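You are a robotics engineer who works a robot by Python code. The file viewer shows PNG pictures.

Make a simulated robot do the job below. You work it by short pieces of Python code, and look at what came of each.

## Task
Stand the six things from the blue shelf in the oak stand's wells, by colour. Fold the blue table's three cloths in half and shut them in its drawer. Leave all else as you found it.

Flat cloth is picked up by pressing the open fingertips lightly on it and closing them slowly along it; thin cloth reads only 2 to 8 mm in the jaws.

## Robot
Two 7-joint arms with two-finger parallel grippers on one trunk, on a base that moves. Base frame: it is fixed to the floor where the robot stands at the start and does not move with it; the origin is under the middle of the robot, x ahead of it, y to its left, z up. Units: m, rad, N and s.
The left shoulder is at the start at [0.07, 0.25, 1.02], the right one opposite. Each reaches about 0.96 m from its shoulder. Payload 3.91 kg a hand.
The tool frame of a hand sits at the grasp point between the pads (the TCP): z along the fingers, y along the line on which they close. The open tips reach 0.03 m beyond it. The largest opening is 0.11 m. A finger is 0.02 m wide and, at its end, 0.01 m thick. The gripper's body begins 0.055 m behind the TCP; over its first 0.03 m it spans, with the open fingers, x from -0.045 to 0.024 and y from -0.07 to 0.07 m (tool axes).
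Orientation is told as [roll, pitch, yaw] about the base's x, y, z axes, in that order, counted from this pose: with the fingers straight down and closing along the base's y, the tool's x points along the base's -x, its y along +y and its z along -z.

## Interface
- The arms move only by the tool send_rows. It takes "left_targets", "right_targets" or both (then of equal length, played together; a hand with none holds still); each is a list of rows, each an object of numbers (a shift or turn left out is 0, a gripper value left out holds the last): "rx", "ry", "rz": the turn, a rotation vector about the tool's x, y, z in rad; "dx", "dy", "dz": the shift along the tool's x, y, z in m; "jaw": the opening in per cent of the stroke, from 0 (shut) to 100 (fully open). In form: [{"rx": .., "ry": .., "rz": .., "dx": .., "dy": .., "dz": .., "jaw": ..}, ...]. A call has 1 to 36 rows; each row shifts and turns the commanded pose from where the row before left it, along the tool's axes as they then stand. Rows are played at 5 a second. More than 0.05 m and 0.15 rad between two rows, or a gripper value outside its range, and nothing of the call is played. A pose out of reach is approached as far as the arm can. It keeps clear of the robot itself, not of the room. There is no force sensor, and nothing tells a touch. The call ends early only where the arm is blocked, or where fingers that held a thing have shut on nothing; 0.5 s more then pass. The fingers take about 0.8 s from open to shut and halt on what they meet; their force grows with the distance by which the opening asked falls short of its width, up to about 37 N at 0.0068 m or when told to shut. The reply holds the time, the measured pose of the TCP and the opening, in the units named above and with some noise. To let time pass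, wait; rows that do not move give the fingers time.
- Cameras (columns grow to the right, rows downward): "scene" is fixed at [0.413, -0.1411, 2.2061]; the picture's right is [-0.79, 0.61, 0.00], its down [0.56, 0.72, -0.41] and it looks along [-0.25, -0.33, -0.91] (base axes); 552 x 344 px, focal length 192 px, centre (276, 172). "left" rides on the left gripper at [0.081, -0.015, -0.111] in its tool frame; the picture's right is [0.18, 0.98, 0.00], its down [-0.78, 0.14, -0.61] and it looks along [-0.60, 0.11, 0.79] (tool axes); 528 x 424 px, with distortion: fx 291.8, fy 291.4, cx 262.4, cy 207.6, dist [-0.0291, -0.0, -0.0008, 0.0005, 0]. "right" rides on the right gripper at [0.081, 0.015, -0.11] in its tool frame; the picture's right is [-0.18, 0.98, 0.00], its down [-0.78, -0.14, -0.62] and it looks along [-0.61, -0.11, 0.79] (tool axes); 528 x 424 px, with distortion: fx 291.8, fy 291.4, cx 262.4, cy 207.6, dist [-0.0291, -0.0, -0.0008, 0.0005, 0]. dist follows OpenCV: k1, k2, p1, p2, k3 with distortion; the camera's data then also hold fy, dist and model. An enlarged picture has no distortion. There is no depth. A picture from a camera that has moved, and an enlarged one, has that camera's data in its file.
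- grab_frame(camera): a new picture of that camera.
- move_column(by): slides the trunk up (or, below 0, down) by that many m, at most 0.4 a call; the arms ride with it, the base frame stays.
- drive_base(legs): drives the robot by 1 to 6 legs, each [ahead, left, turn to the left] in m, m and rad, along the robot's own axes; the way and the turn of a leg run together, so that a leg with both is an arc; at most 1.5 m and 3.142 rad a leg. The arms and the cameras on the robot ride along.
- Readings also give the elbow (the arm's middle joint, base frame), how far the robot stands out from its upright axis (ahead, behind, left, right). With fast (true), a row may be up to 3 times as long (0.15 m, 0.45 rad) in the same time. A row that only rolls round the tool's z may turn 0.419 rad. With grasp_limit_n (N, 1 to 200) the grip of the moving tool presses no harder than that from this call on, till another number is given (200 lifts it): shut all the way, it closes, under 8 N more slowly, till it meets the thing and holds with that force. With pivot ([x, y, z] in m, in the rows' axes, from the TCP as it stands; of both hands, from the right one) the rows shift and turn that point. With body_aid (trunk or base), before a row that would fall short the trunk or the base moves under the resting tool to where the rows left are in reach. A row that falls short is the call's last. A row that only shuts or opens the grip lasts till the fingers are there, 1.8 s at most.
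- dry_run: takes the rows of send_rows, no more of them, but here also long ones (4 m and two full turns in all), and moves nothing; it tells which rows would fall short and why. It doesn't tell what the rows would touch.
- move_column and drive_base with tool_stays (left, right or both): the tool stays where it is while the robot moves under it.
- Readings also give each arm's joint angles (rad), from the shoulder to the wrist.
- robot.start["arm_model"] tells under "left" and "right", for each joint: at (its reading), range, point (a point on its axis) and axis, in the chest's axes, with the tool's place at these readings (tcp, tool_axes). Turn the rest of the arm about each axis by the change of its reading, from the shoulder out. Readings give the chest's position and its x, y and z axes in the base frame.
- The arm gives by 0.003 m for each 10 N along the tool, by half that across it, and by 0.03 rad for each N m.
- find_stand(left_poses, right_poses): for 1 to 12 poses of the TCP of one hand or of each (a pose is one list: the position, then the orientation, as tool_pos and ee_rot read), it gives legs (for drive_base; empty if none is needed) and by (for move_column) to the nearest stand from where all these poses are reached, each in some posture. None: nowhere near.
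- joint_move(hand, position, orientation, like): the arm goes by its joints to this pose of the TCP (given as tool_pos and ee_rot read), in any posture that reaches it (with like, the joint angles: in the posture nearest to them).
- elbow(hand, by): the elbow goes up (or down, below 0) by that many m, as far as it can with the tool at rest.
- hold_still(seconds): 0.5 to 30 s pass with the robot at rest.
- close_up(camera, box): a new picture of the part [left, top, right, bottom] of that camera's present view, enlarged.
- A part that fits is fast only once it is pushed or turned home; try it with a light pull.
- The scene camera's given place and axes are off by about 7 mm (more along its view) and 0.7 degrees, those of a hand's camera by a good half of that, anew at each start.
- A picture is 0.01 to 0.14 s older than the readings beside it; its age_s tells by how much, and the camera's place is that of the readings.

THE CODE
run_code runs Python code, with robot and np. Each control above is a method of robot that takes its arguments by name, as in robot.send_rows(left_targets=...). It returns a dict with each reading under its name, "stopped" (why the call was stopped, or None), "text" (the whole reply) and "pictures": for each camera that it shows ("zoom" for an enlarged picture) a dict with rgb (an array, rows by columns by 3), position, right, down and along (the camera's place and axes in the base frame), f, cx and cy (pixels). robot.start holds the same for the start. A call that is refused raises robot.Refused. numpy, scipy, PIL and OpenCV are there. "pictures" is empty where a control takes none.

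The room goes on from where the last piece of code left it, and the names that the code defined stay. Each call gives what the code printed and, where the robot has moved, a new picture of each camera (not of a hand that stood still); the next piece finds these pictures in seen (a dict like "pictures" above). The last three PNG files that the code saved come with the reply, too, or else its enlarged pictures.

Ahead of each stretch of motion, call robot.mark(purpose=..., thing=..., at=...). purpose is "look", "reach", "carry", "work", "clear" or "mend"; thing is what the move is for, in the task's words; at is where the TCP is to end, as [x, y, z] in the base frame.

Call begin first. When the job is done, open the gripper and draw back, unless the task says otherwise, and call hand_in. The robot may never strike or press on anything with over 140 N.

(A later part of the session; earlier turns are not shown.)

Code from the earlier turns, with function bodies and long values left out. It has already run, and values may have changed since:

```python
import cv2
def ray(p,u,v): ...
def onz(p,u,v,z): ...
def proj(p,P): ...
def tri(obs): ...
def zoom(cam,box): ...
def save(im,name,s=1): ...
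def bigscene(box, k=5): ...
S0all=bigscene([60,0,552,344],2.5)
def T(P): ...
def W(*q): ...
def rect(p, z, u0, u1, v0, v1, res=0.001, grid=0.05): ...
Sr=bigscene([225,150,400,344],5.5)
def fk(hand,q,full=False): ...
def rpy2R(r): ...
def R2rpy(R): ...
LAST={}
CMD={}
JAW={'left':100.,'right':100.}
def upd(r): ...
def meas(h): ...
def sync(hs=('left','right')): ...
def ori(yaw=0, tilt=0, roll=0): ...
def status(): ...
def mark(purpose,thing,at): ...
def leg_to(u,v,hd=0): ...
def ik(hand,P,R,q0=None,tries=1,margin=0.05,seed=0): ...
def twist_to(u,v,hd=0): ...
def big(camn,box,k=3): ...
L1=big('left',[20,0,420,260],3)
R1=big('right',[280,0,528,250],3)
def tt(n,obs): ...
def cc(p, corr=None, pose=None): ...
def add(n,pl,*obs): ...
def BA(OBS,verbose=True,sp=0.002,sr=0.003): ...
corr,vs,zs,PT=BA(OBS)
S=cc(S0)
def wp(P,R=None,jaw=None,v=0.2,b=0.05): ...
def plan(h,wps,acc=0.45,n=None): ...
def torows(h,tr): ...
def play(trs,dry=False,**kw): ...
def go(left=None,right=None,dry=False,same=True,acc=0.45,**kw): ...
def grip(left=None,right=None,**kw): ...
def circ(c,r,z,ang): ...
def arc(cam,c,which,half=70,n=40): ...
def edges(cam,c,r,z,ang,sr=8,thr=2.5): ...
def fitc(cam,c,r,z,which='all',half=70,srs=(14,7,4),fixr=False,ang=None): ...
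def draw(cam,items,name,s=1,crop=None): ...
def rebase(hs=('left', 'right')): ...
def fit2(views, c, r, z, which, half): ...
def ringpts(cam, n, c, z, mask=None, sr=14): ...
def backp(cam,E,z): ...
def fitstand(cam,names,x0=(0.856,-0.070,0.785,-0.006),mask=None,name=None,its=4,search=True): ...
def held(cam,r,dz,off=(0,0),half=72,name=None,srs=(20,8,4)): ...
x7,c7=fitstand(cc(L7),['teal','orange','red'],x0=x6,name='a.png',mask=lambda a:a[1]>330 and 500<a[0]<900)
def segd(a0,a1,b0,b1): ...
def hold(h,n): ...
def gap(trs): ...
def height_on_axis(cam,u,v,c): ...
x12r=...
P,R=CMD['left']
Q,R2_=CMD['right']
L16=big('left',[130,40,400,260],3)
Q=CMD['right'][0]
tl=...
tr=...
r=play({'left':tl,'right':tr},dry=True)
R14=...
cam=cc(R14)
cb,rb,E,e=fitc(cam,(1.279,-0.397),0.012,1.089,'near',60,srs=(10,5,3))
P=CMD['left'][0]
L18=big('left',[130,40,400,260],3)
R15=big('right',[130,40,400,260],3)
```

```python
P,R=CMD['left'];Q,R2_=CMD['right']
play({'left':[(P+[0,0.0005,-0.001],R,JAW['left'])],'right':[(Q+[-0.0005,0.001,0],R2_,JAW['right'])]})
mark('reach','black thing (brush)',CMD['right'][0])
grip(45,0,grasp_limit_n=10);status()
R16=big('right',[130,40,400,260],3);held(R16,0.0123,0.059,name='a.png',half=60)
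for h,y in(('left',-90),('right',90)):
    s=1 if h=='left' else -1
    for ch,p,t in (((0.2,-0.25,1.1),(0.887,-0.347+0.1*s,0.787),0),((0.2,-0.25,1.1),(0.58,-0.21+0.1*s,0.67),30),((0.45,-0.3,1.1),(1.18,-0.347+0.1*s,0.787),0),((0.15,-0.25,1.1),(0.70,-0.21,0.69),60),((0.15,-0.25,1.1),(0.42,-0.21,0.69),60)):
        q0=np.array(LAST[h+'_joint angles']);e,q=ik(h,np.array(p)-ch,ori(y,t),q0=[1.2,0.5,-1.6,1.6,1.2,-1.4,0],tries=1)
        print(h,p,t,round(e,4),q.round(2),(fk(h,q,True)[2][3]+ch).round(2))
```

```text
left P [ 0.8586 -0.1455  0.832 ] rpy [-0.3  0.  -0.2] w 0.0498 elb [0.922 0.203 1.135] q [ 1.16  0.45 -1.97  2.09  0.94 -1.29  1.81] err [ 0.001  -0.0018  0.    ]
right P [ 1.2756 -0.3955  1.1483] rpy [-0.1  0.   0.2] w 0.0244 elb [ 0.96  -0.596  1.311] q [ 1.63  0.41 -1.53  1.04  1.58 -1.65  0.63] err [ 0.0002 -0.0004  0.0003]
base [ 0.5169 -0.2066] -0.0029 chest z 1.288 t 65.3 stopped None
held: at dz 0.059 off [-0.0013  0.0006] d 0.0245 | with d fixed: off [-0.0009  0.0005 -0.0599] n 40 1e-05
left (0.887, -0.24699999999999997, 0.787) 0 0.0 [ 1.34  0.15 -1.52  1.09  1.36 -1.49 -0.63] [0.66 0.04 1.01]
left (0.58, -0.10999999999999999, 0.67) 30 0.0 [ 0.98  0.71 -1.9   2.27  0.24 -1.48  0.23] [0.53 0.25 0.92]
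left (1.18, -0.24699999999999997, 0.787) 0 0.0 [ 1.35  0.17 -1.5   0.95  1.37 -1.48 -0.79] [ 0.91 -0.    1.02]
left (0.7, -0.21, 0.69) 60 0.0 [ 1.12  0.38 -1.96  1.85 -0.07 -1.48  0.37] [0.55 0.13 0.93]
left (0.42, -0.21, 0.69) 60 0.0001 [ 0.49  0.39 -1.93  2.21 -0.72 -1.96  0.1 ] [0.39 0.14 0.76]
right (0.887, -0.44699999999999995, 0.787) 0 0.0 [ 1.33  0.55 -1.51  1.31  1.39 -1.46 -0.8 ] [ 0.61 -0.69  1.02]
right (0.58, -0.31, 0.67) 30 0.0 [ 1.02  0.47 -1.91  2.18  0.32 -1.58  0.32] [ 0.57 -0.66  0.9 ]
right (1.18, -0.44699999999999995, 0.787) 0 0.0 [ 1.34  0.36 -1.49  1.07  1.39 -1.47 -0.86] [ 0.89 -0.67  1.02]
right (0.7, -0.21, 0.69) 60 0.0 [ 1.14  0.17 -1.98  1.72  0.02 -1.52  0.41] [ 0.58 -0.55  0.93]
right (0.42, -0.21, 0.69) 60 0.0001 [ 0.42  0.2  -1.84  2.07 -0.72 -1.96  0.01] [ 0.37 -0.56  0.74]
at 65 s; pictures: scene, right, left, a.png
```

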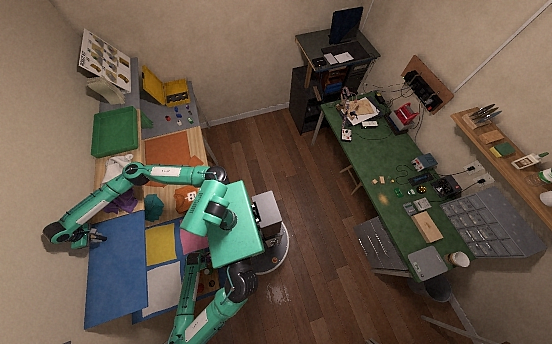

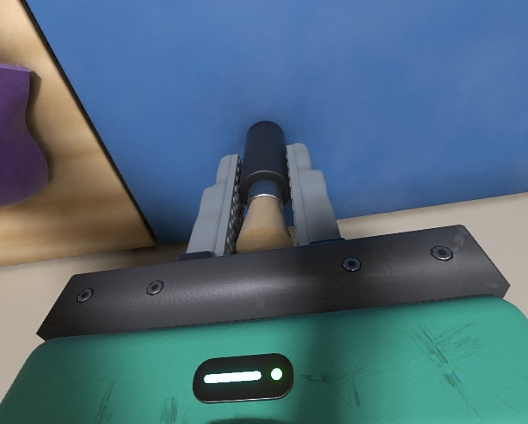

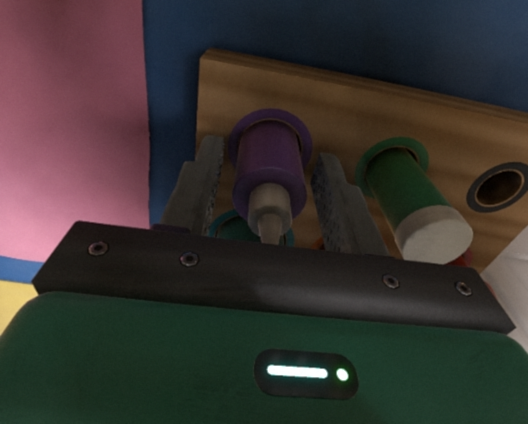

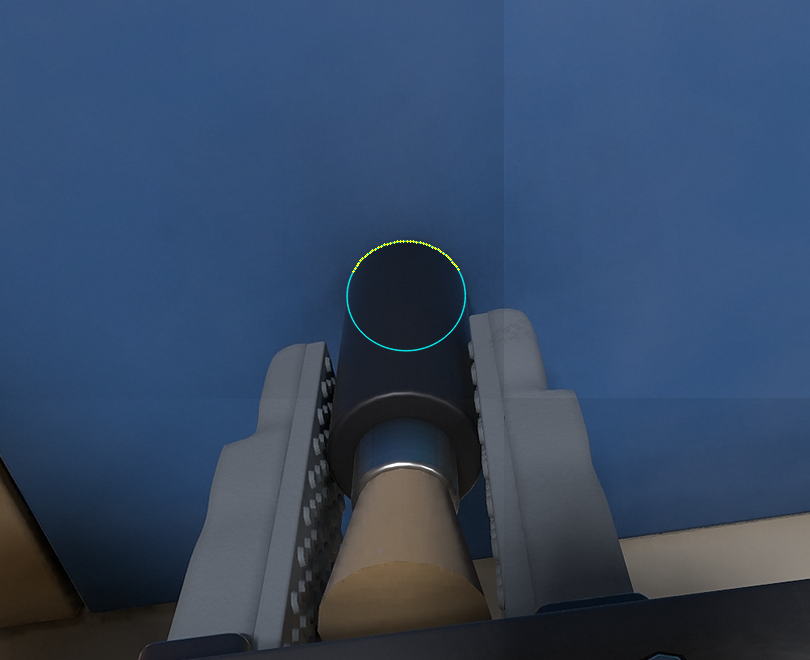

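```python
P=CMD['left'][0];Q=CMD['right'][0]
tl=plan('left',[wp(P+[0,0,0.12],v=0.17,b=0.025),wp((0.87,0.23,0.97),ori(-90),jaw=34,v=0.23)])
tr=plan('right',[wp(Q+[0,0,0.03],v=0.12,b=0.02),wp((0.93,-0.33,1.19),b=0.08,v=0.23),wp((0.8546,0.0025,0.97),b=0.04,v=0.23),wp((0.8546,0.0025,0.8535),v=0.1)])
print(gap({'left':tl,'right':tr}));r=play({'left':tl,'right':tr},dry=True)
if 'every row is in reach' in r['text'] and gap({'left':tl,'right':tr}).min()>0.17:
    mark('carry','black thing (brush)',[0.8546,0.0025,0.828])
    play({'left':tl,'right':tr});status()
    R17=big('right',[40,0,400,260],3)
    P=R17['tool'][0]
    x17r,c17r=fitstand(cc(R17),['black','green'],x0=x12r,name='a.png',mask=lambda a:(a[1]>390 and a[0]>520) or (a[0]<520 and a[1]>470))
    print('well rel',c17r['black']-P[:2],x17r[2]-P[2]);held(R17,0.0123,0.0595,off=(-0.001,0.0005),name='b.png',half=60,srs=(5,3))
```

```text
[0.49 0.49 0.45 0.41 0.38 0.36 0.36 0.35 0.36 0.36 0.37 0.36 0.36 0.36 0.35 0.33 0.31 0.27 0.24 0.23 0.23 0.23 0.23 0.23 0.23 0.23]
26 rows; dry: every row is in reach
left P [0.8714 0.2281 0.9691] rpy [ -0.1  -0.3 -89.7] w 0.0378 elb [0.595 0.446 1.279] q [ 1.68  1.6  -2.1   2.28  1.29 -1.26 -0.84] err [ 0.0014 -0.0019 -0.0009]
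right P [0.8548 0.0028 0.852 ] rpy [-0.1 -0.3 -0.1] w 0.0244 elb [ 0.946 -0.341  1.153] q [ 1.23 -0.24 -1.94  1.54  1.23 -1.29  1.9 ] err [ 0.0002  0.0003 -0.0015]
base [ 0.5169 -0.2066] -0.0029 chest z 1.288 t 71.6 stopped None
stand [ 0.8548 -0.0741  0.7857 -0.0011] med 3e-05 {'black': 31, 'green': 37}
well rel [ 0.0001 -0.0014] -0.06631751850549583
held: at dz 0.0595 off [0.0002 0.0003] d 0.0262 | with d fixed: off [-0.0045  0.0011 -0.0499] n 36 8e-05
at 72 s; pictures: scene, right, left, a.png, b.png
```

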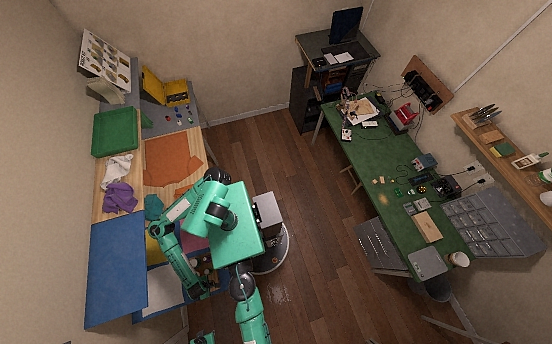

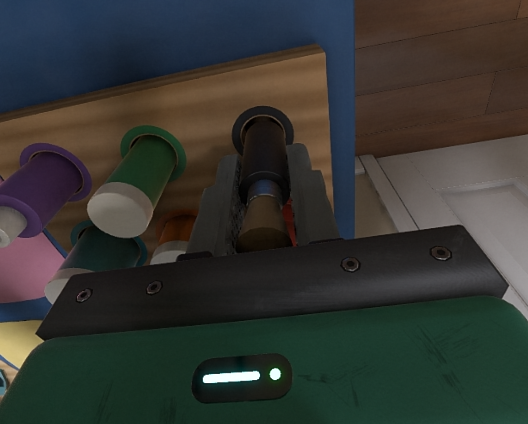

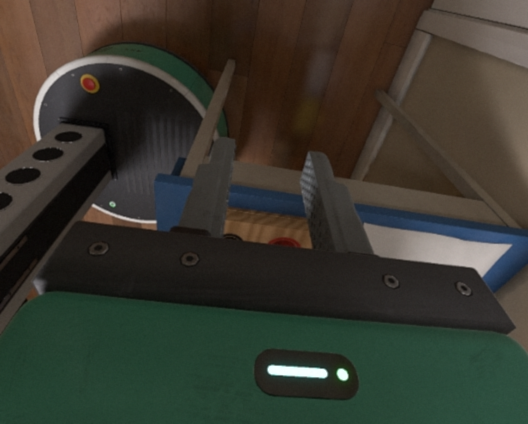

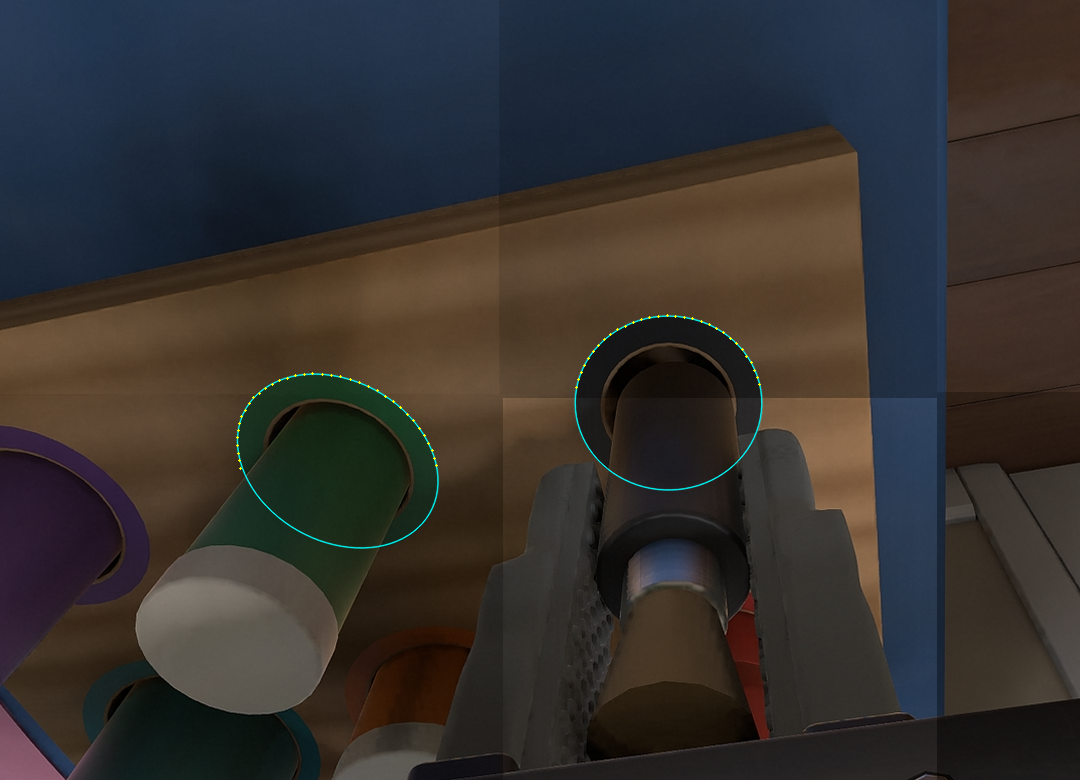

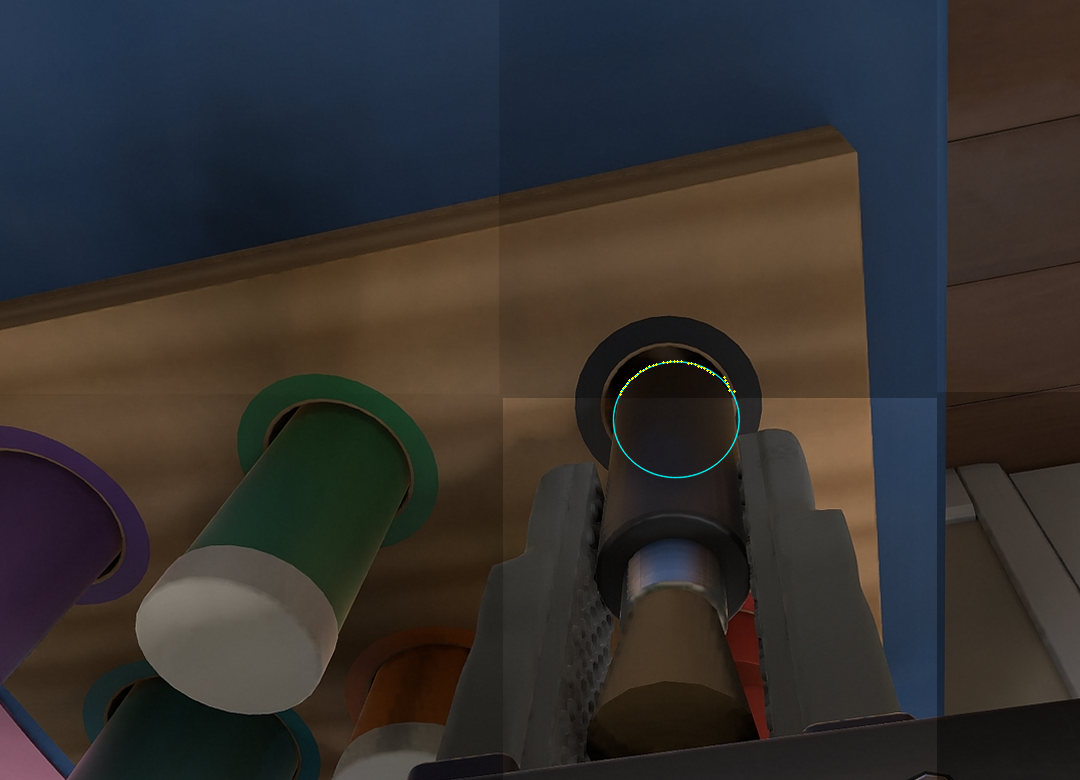

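```python
Q=CMD['right'][0]
go(None,[wp(Q+[0.0004,-0.0016,-0.002],v=0.03,b=0.001),wp(Q+[0.0004,-0.0016,-0.0245],v=0.03)]);status()
R18=big('right',[130,40,400,260],3);save(R18,'b.png')
L19=big('left',[0,0,528,300],2.4);save(L19,'a.png')
```

```text
left P [0.8712 0.2285 0.9691] rpy [ -0.1  -0.3 -89.7] w 0.0378 elb [0.595 0.446 1.279] q [ 1.68  1.6  -2.1   2.28  1.29 -1.26 -0.84] err [ 0.0012 -0.0015 -0.0009]
right P [0.8553 0.001  0.8278] rpy [-0.1  0.   0.1] w 0.0244 elb [ 0.941 -0.341  1.139] q [ 1.19 -0.24 -1.97  1.5   1.2  -1.26  1.88] err [ 0.0003  0.0001 -0.0012]
base [ 0.5168 -0.2065] -0.0029 chest z 1.288 t 73.0 stopped None
at 73 s; pictures: scene, right, b.png, a.png
```

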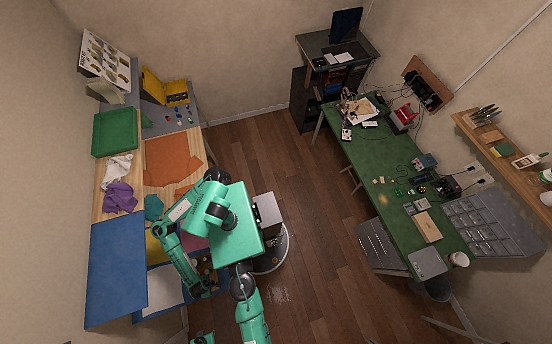

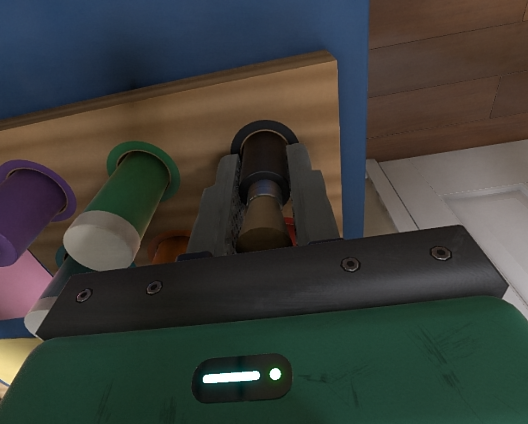

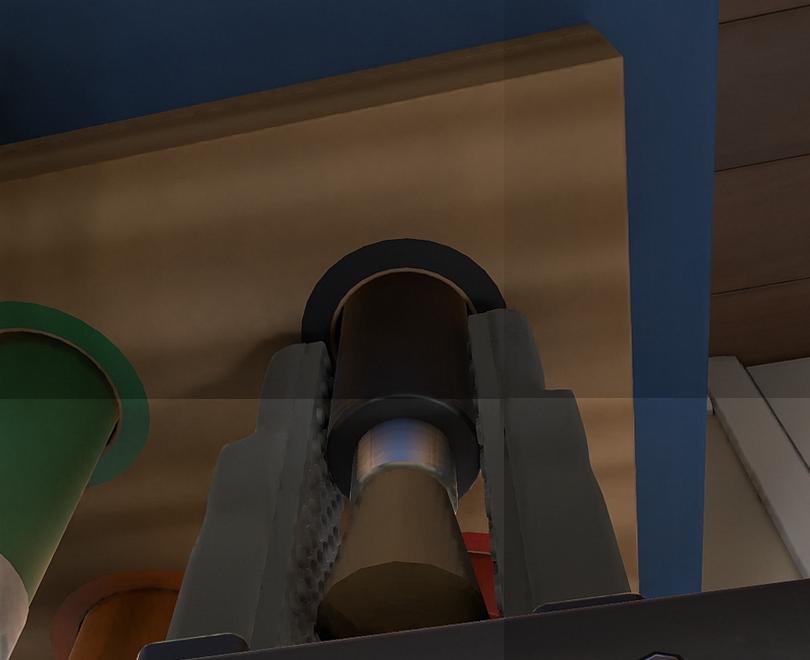

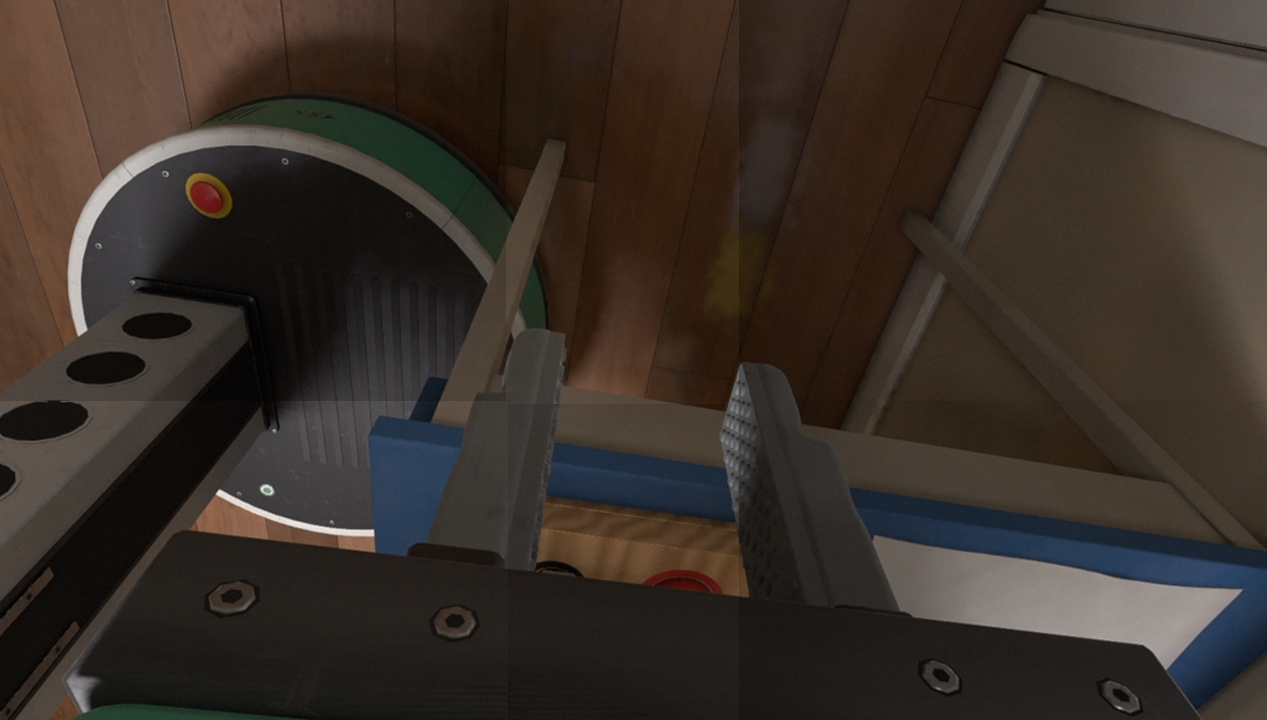

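```python
Q,R2_=CMD['right']
play({'right':[(Q+[0,0,-0.001],R2_,JAW['right'])]})
mark('clear','black thing (brush)',[0.90,-0.44,1.04])
grip(None,37)
Q=CMD['right'][0]
rw=[wp(Q+[0,0,0.135],v=0.17,b=0.025),wp((0.90,-0.44,1.04),ori(90),jaw=55,v=0.23)]
r=go(None,rw,dry=True)
if 'every row is in reach' in r['text']: go(None,rw)
status()
cam=cc(L19)
for z in(0.15,0.2,0.25): print(z,T(onz(cam,250,305,z)),T(onz(cam,275,428,z)),T(onz(cam,135,285,z)),T(onz(cam,69,270,z)),T(onz(cam,250,126,z)))
print('white far left',T(onz(cam,1243,590,0.758)),T(onz(cam,874,536,0.758)))
R19=big('right',[0,0,528,280],2.4);save(R19,'a.png')
```

```text
17 rows; dry: every row is in reach
left P [0.8714 0.228  0.9693] rpy [ -0.1  -0.3 -89.7] w 0.0378 elb [0.593 0.447 1.279] q [ 1.68  1.6  -2.09  2.28  1.29 -1.25 -0.84] err [ 0.0014 -0.002  -0.0007]
right P [ 0.8998 -0.4402  1.0396] rpy [-0.1  0.2 90. ] w 0.0596 elb [ 0.805 -0.788  1.321] q [ 1.76  1.03 -1.98  2.4   1.44 -1.33 -0.2 ] err [-0.0002 -0.0002 -0.0004]
base [ 0.5168 -0.2065] -0.0029 chest z 1.2882 t 77.8 stopped None
0.15 [ 0.404  -0.1749  0.15  ] [ 0.4112 -0.3785  0.15  ] [ 0.2539 -0.1728  0.15  ] [ 0.1717 -0.1665  0.15  ] [0.4386 0.058  0.15  ]
0.2 [ 0.4283 -0.149   0.2   ] [ 0.4351 -0.3417  0.2   ] [ 0.2863 -0.1471  0.2   ] [ 0.2085 -0.1411  0.2   ] [0.4611 0.0713 0.2   ]
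0.25 [ 0.4526 -0.1232  0.25  ] [ 0.4591 -0.3049  0.25  ] [ 0.3187 -0.1214  0.25  ] [ 0.2454 -0.1157  0.25  ] [0.4835 0.0846 0.25  ]
white far left [1.3045 0.0513 0.758 ] [1.0509 0.0529 0.758 ]
at 78 s; pictures: scene, right, a.png
```

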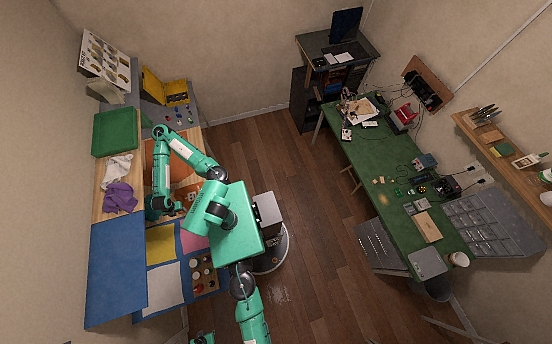

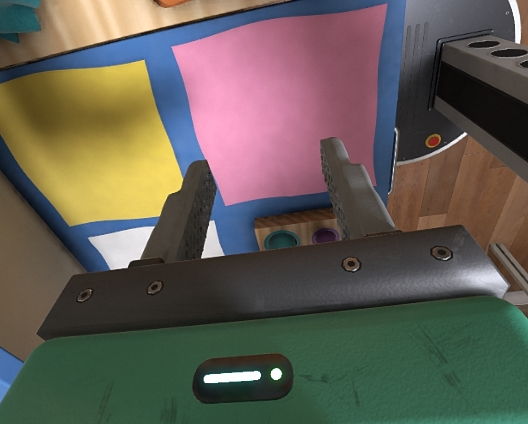

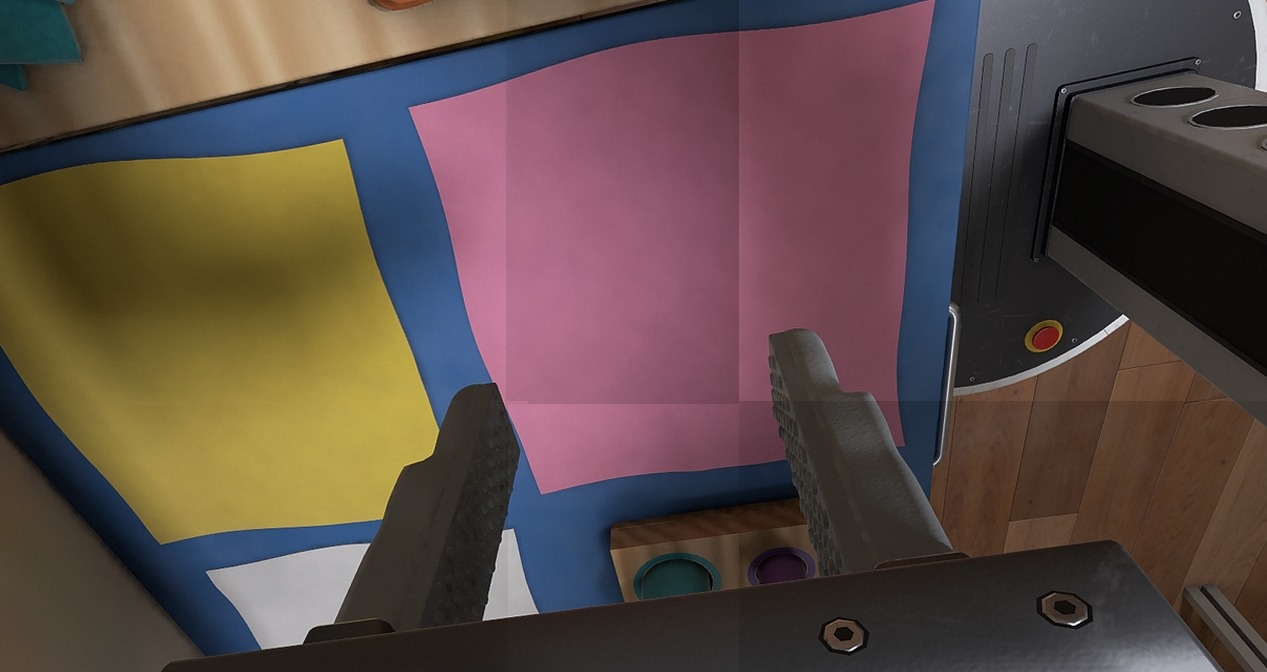

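```python
S1=big('scene',[150,225,250,310],6);save(S1,'a.png',1.5)
cam=cc(R19)
for n,q in dict(pinkBR=(409,107),pinkFR=(934,0),pinkBL=(541,493),pinkFL=(903,446),yelFR=(343,139),yelBL=(161,544),whBR=(206,572),whFR=(515,529)).items(): print(n,T(onz(cam,*q,0.757)))
Sa=cc(S0all)
print('green table',T(onz(Sa,653,262,0.75)),T(onz(Sa,885,700,0.75)),'stool',T(onz(Sa,728,487,0)),T(onz(Sa,700,432,0)),'cabinet',T(onz(Sa,770,670,0.1)))
```

```text
pinkBR [ 1.0064 -0.4772  0.757 ]
pinkFR [ 0.7544 -0.4727  0.757 ]
pinkBL [ 1.0072 -0.2293  0.757 ]
pinkFL [ 0.756  -0.2226  0.757 ]
yelFR [ 1.0449 -0.47    0.757 ]
yelBL [ 1.3037 -0.2356  0.757 ]
whBR [ 1.2868 -0.2021  0.757 ]
whFR [ 1.0353 -0.1999  0.757 ]
green table [-0.4531 -1.1894  0.75  ] [-0.4168  0.4106  0.75  ] stool [-0.6735 -0.3852  0.    ] [-0.6753 -0.6908  0.    ] cabinet [-0.4258  0.3605  0.1   ]
at 78 s; pictures: a.png
```

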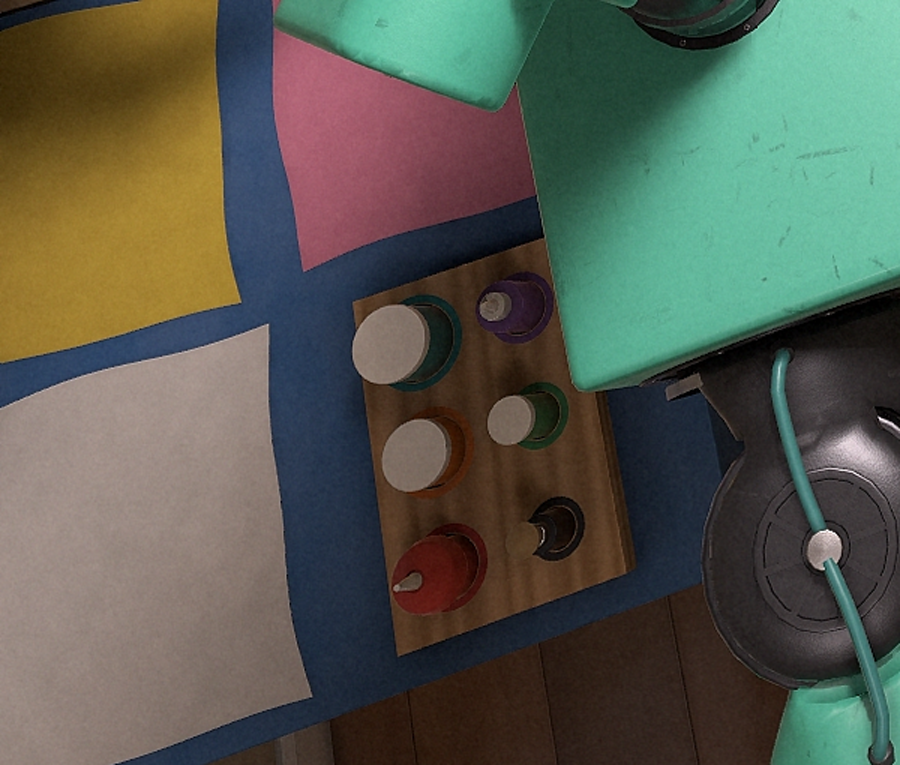

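```python
mark('reach','drawer handle',[0.66,-0.21,0.735])
upd(robot.drive_base(legs=[twist_to(0.17,-0.25)]))
upd(robot.move_column(by=-0.17));sync();status()
OH=ori(-90,45);ax=OH[:,2];print(ax)
BAR=np.array([0.713,-0.211,0.683])
lw=[wp((0.6,-0.12,0.78),OH,b=0.08),wp(BAR-0.075*ax,OH,jaw=30)]
r=go(lw+[wp(BAR-0.015*ax),wp(BAR-0.015*ax-[0.3,0,0])],None,dry=True)
```

```text
left P [0.5208 0.1839 0.7992] rpy [  0.   -0.3 -90.1] w 0.0378 elb [0.243 0.402 1.109] q [ 1.68  1.6  -2.1   2.28  1.29 -1.25 -0.85] err [0. 0. 0.]
right P [ 0.5513 -0.4838  0.8695] rpy [-0.1  0.2 90.2] w 0.0596 elb [ 0.458 -0.831  1.151] q [ 1.75  1.03 -1.98  2.4   1.44 -1.33 -0.2 ] err [0. 0. 0.]
base [ 0.166  -0.2483] 0.0041 chest z 1.1182 t 82.5 stopped None
[ 0.7071  0.     -0.7071]
22 rows; dry: every row is in reach
at 83 s; pictures: scene, right, left
```

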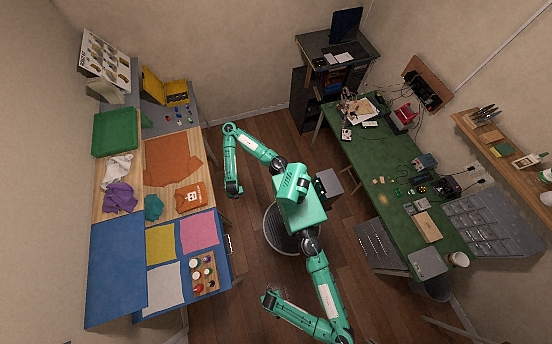

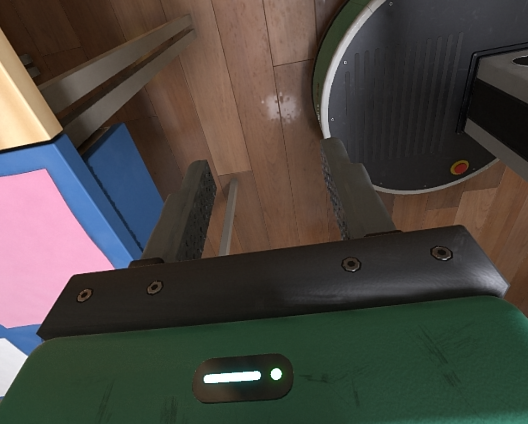

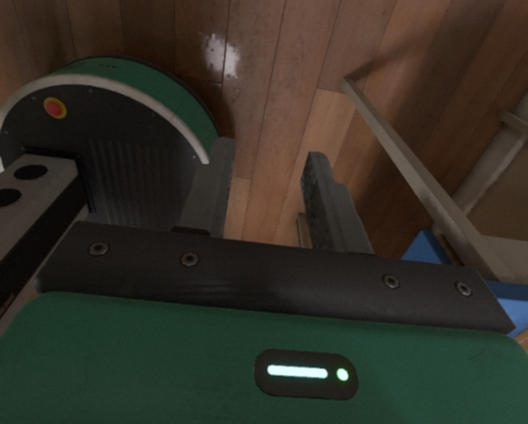

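```python
go(lw,None);status()
L20=big('left',[0,0,528,280],2.4)
cam=cc(L20);im=cam['rgb'].copy()
for v in np.arange(-0.28,-0.139,0.01):
    q=proj(cam,W(BAR[0],v,BAR[2]))[0];cv2.circle(im,(int(q[0]),int(q[1])),2,(255,255,0),-1)
for n in('hL','hR'):
    q=proj(cam,W(PT[n]))[0];cv2.circle(im,(int(q[0]),int(q[1])),3,(255,0,0),-1)
save(im,'a.png')
```

```text
left P [ 0.6599 -0.2105  0.7363] rpy [ 45.   0. -90.] w 0.0347 elb [0.59  0.137 0.985] q [ 1.23  0.39 -1.97  2.06  0.27 -1.54  0.37] err [-0.      0.0005  0.0003]
right P [ 0.5512 -0.485   0.8692] rpy [-0.1  0.1 90.2] w 0.0596 elb [ 0.457 -0.832  1.15 ] q [ 1.75  1.03 -1.98  2.41  1.44 -1.34 -0.2 ] err [-0.0001 -0.0012 -0.0003]
base [ 0.166  -0.2483] 0.0041 chest z 1.1171 t 86.3 stopped None
at 86 s; pictures: scene, left, a.png
```

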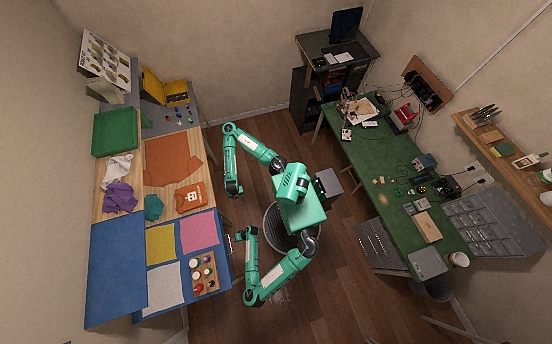

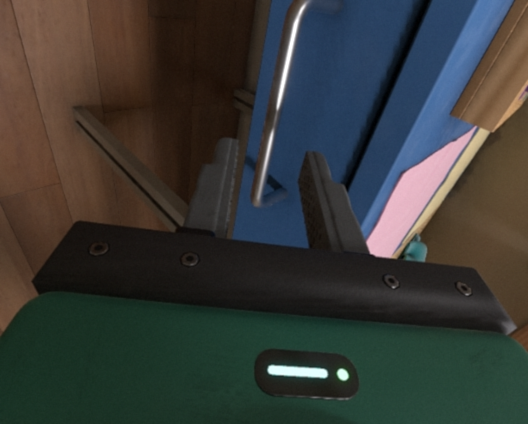

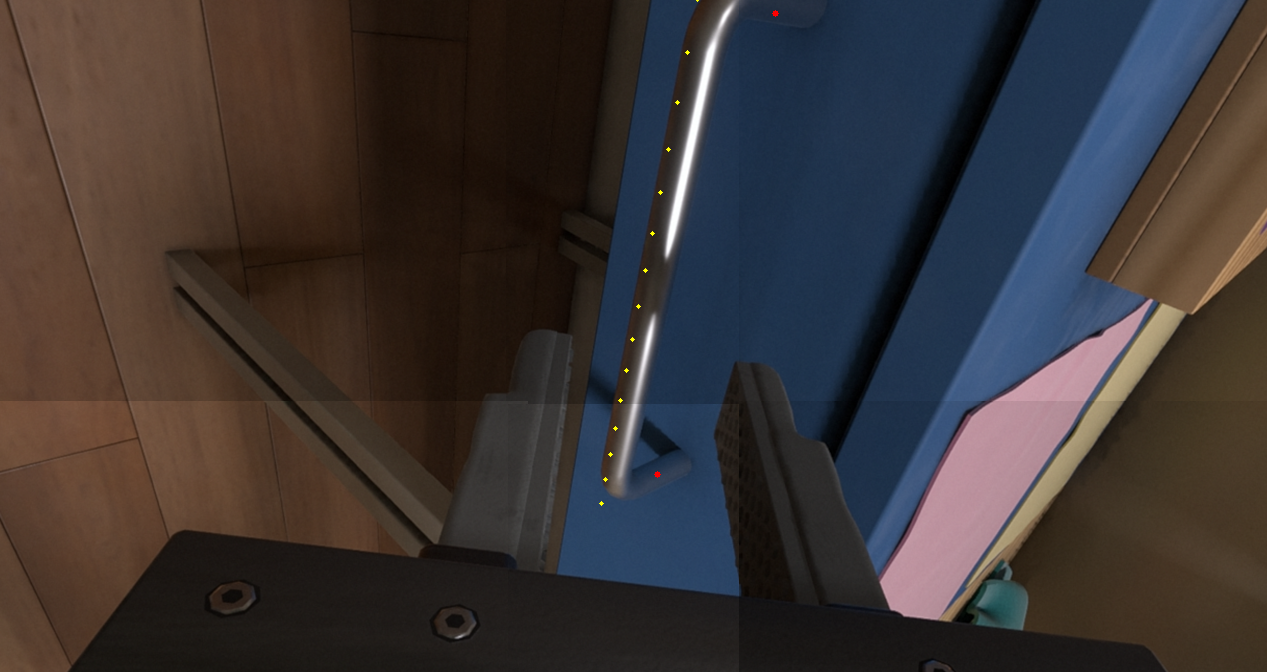

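```python
tt('R corner',[(cam,617,485),(cc(R1),455,120),(S,947,239)])
tt('R root',[(cam,685,462),(cc(L1),503,12)])
tt('R root',[(cam,685,462),(cc(R1),440,191)])
tt('L root',[(cam,815,8),(cc(L1),752,64)])
for q in [(691,110),(656,270),(628,420)]:
    print([T(onz(cam,*q,z)).round(4) for z in(0.68,0.683,0.686)])
```

```text
R corner [ 0.7104 -0.2747  0.6838] [0.0065, 0.0059, 0.0009]
R root [ 0.7462 -0.2758  0.6885] [0.0033, 0.0033]
R root [ 0.7447 -0.2771  0.6847] [0.0061, 0.0061]
L root [ 0.7455 -0.1386  0.6917] [0.0011, 0.0011]
[array([ 0.722 , -0.1621,  0.68  ]), array([ 0.7184, -0.1614,  0.683 ]), array([ 0.7147, -0.1608,  0.686 ])]
[array([ 0.7209, -0.202 ,  0.68  ]), array([ 0.7172, -0.2003,  0.683 ]), array([ 0.7135, -0.1987,  0.686 ])]
[array([ 0.7218, -0.2515,  0.68  ]), array([ 0.7181, -0.2486,  0.683 ]), array([ 0.7144, -0.2458,  0.686 ])]
at 86 s; pictures: none, as the robot has not moved
```

```python
BAR=np.array([0.714,-0.209,0.686])
G=BAR-0.016*ax
go([wp(G-0.03*ax,jaw=24,v=0.1,b=0.01),wp(G,v=0.06)]);status()
grip(0,None,grasp_limit_n=25);print(LAST['left_width'])
if 0.004<LAST['left_width']<0.016:
    mark('work','drawer',G-[0.22,0,0])
    go([wp(G-[0.22,0,0],v=0.11)],acc=0.2)
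status()
```

```text
left P [ 0.7022 -0.2078  0.697 ] rpy [ 44.8   0.2 -90. ] w 0.0255 elb [0.586 0.134 0.974] q [ 1.2   0.38 -1.97  1.9   0.24 -1.4   0.34] err [-0.0005  0.0012 -0.0003]
right P [ 0.5511 -0.4849  0.8692] rpy [-0.1  0.1 90.2] w 0.0596 elb [ 0.457 -0.832  1.15 ] q [ 1.75  1.03 -1.98  2.41  1.44 -1.34 -0.2 ] err [-0.0002 -0.0011 -0.0003]
base [ 0.166  -0.2483] 0.0041 chest z 1.1171 t 87.8 stopped None
0.0098
left P [ 0.4843 -0.2058  0.6959] rpy [ 45.6   0.5 -89.8] w 0.0098 elb [0.552 0.094 0.889] q [ 0.97  0.28 -2.15  2.24 -0.   -1.92  0.55] err [ 0.0016  0.0032 -0.0014]
right P [ 0.5514 -0.4846  0.8691] rpy [-0.1  0.1 90.2] w 0.0596 elb [ 0.457 -0.832  1.151] q [ 1.75  1.03 -1.98  2.41  1.44 -1.33 -0.2 ] err [ 0.0001 -0.0008 -0.0004]
base [ 0.166  -0.2482] 0.0061 chest z 1.1179 t 91.9 stopped None
at 92 s; pictures: scene, left
```

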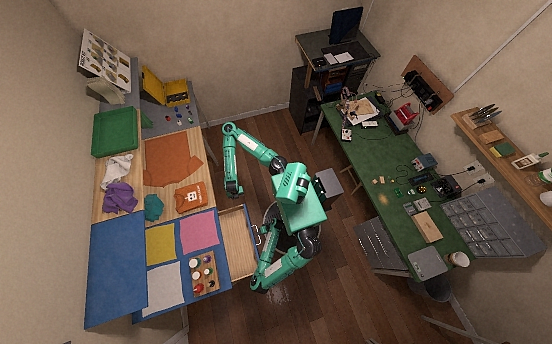

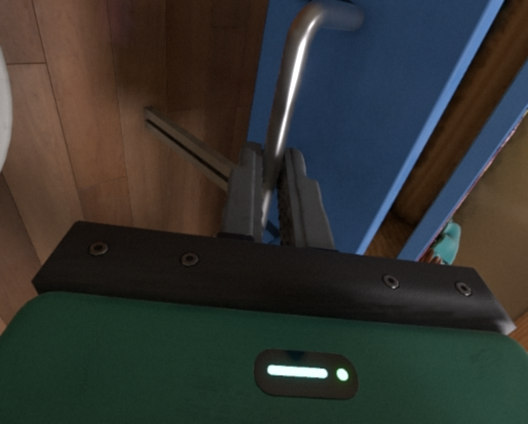

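```python
S2=big('scene',[195,190,290,295],6);save(S2,'a.png',1.5)
R20=big('right',[0,0,528,280],2.4);save(R20,'b.png')
```

```text
at 92 s; pictures: a.png, b.png
```

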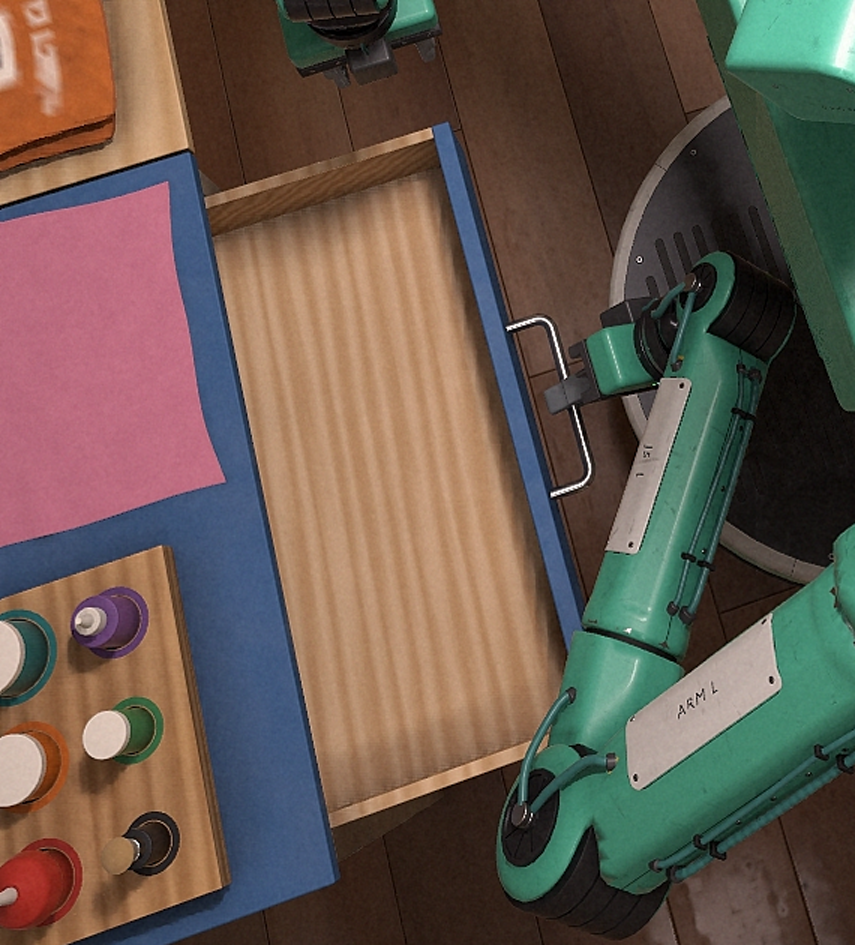

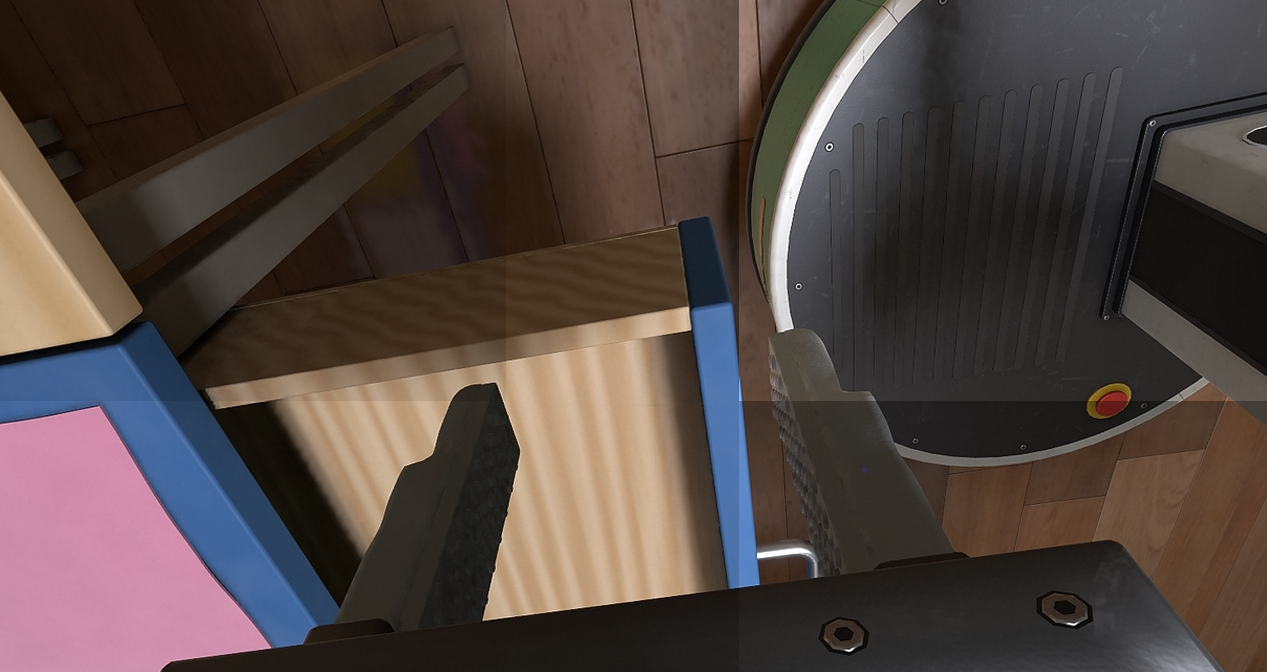

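```python
a=cc(S2);b=cc(R20)
p1=tt('front top inner R',[(a,432/1.5,126/1.5),(b,692,305)])
p2=tt('front top outer R',[(a,448/1.5,123/1.5),(b,731,303)])
p3=tt('side top inner',[(a,436/1.5,139/1.5),(b,691,330)])
def onv(p,u,v,vv):
    o,d=ray(p,u,v);o=T(o);d=T(d);return o+d*(vv-o[1])/d[1]
print('front bottom',onv(b,679,222,p1[1]),onv(b,709,217,p2[1]),'side bottom',onv(b,677,228,p1[1]+0.002))
for q in [(436,168),(330,200),(218,236)]: print('floor edge',onv(a,q[0]/1.5,q[1]/1.5,p3[1]))
for q in [(332,812),(540,738),(335,827),(525,757),(207,208),(205,197)]: print(T(onz(a,q[0]/1.5,q[1]/1.5,p3[2])))
```

```text
front top inner R [ 0.5368 -0.4565  0.732 ] [0.002, 0.002]
front top outer R [ 0.5227 -0.4548  0.7326] [0.0022, 0.0022]
side top inner [ 0.5375 -0.4452  0.7285] [0.0011, 0.0011]
front bottom [ 0.5345 -0.4565  0.6353] [ 0.5199 -0.4548  0.6309] side bottom [ 0.5358 -0.4545  0.6371]
floor edge [ 0.5514 -0.4452  0.641 ]
floor edge [ 0.6491 -0.4452  0.6465]
floor edge [ 0.7516 -0.4452  0.6455]
[0.7396 0.0273 0.7285]
[0.5792 0.0292 0.7285]
[0.7397 0.0376 0.7285]
[0.5934 0.0379 0.7285]
[ 0.7389 -0.448   0.7285]
[ 0.7387 -0.4578  0.7285]
at 92 s; pictures: none, as the robot has not moved
```

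```python
P=CMD['left'][0]
mark('work','drawer',P+[-0.10,0.004,0])
r=go([wp(P+[-0.10,0.004,0],ori(-90,38),v=0.08)],dry=True)
go([wp(P+[-0.05,0.003,0],ori(-90,42),v=0.07)],acc=0.2,grasp_limit_n=14);status()
```

```text
7 rows; dry: every row is in reach
left P [ 0.4342 -0.2052  0.6963] rpy [ 42.5   0.3 -90.2] w 0.0098 elb [0.536 0.083 0.865] q [ 0.9   0.24 -2.18  2.29 -0.02 -2.    0.58] err [ 0.0015  0.0008 -0.001 ]
right P [ 0.5513 -0.4852  0.869 ] rpy [-0.1  0.1 90.2] w 0.0596 elb [ 0.457 -0.832  1.151] q [ 1.75  1.03 -1.98  2.41  1.44 -1.33 -0.2 ] err [-0.0001 -0.0014 -0.0005]
base [ 0.166  -0.2483] 0.0041 chest z 1.1183 t 93.3 stopped None
at 93 s; pictures: scene, left
```

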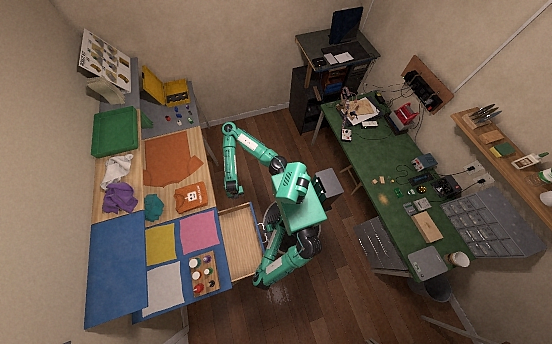

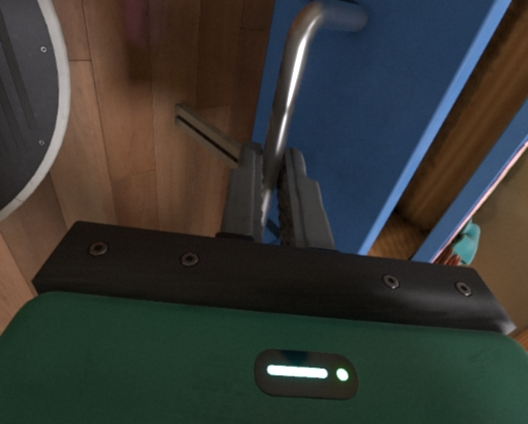

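```python
P=CMD['left'][0]
go([wp(P+[-0.045,0.001,0.001],ori(-90,37),v=0.06)],acc=0.2);status()
```

```text
left P [ 0.3892 -0.205   0.6974] rpy [ 37.2   0.3 -90.4] w 0.0098 elb [0.42  0.13  0.786] q [ 0.52  0.37 -1.92  2.33 -0.28 -2.01  0.21] err [ 0.0015 -0.     -0.0009]
right P [ 0.5511 -0.4853  0.8692] rpy [-0.1  0.1 90.2] w 0.0596 elb [ 0.457 -0.832  1.15 ] q [ 1.75  1.03 -1.98  2.4   1.44 -1.34 -0.2 ] err [-0.0002 -0.0015 -0.0003]
base [ 0.166  -0.2483] 0.0041 chest z 1.1179 t 94.6 stopped None
at 95 s; pictures: scene, left
```

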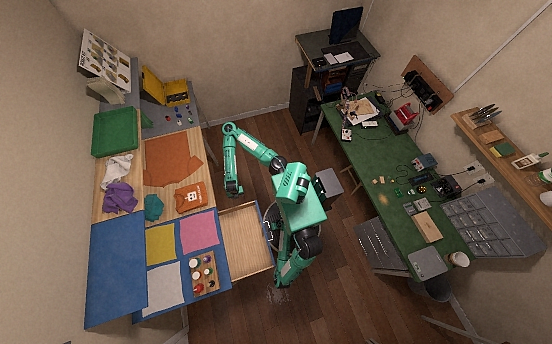

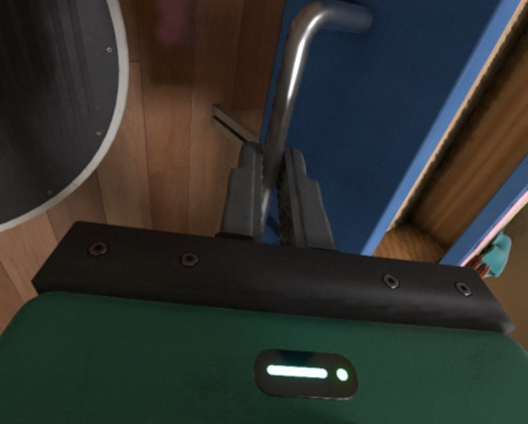

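```python
S3=big('scene',[205,160,330,300],6);save(S3,'a.png',1.2)
im=Sr['rgb'][600:860,190:400];save(im,'b.png',4)
P=W(0.5028,0,0)
c=cc(Sr)
for q in [(313,683),(333,668),(348,682),(335,705),(315,700)]: print([ (onz(c,*q,z)-np.array([0.5028,-0.027,0.8937])).round(3) for z in(1.005,1.02,1.035)])
```

```text
[array([-0.085, -0.03 ,  0.111]), array([-0.085, -0.031,  0.126]), array([-0.085, -0.032,  0.141])]
[array([-0.109, -0.028,  0.111]), array([-0.109, -0.029,  0.126]), array([-0.109, -0.03 ,  0.141])]
[array([-0.113, -0.009,  0.111]), array([-0.113, -0.011,  0.126]), array([-0.113, -0.012,  0.141])]
[array([-0.09 , -0.001,  0.111]), array([-0.09 , -0.003,  0.126]), array([-0.09 , -0.004,  0.141])]
[array([-0.077, -0.017,  0.111]), array([-0.077, -0.018,  0.126]), array([-0.077, -0.019,  0.141])]
at 95 s; pictures: a.png, b.png
```

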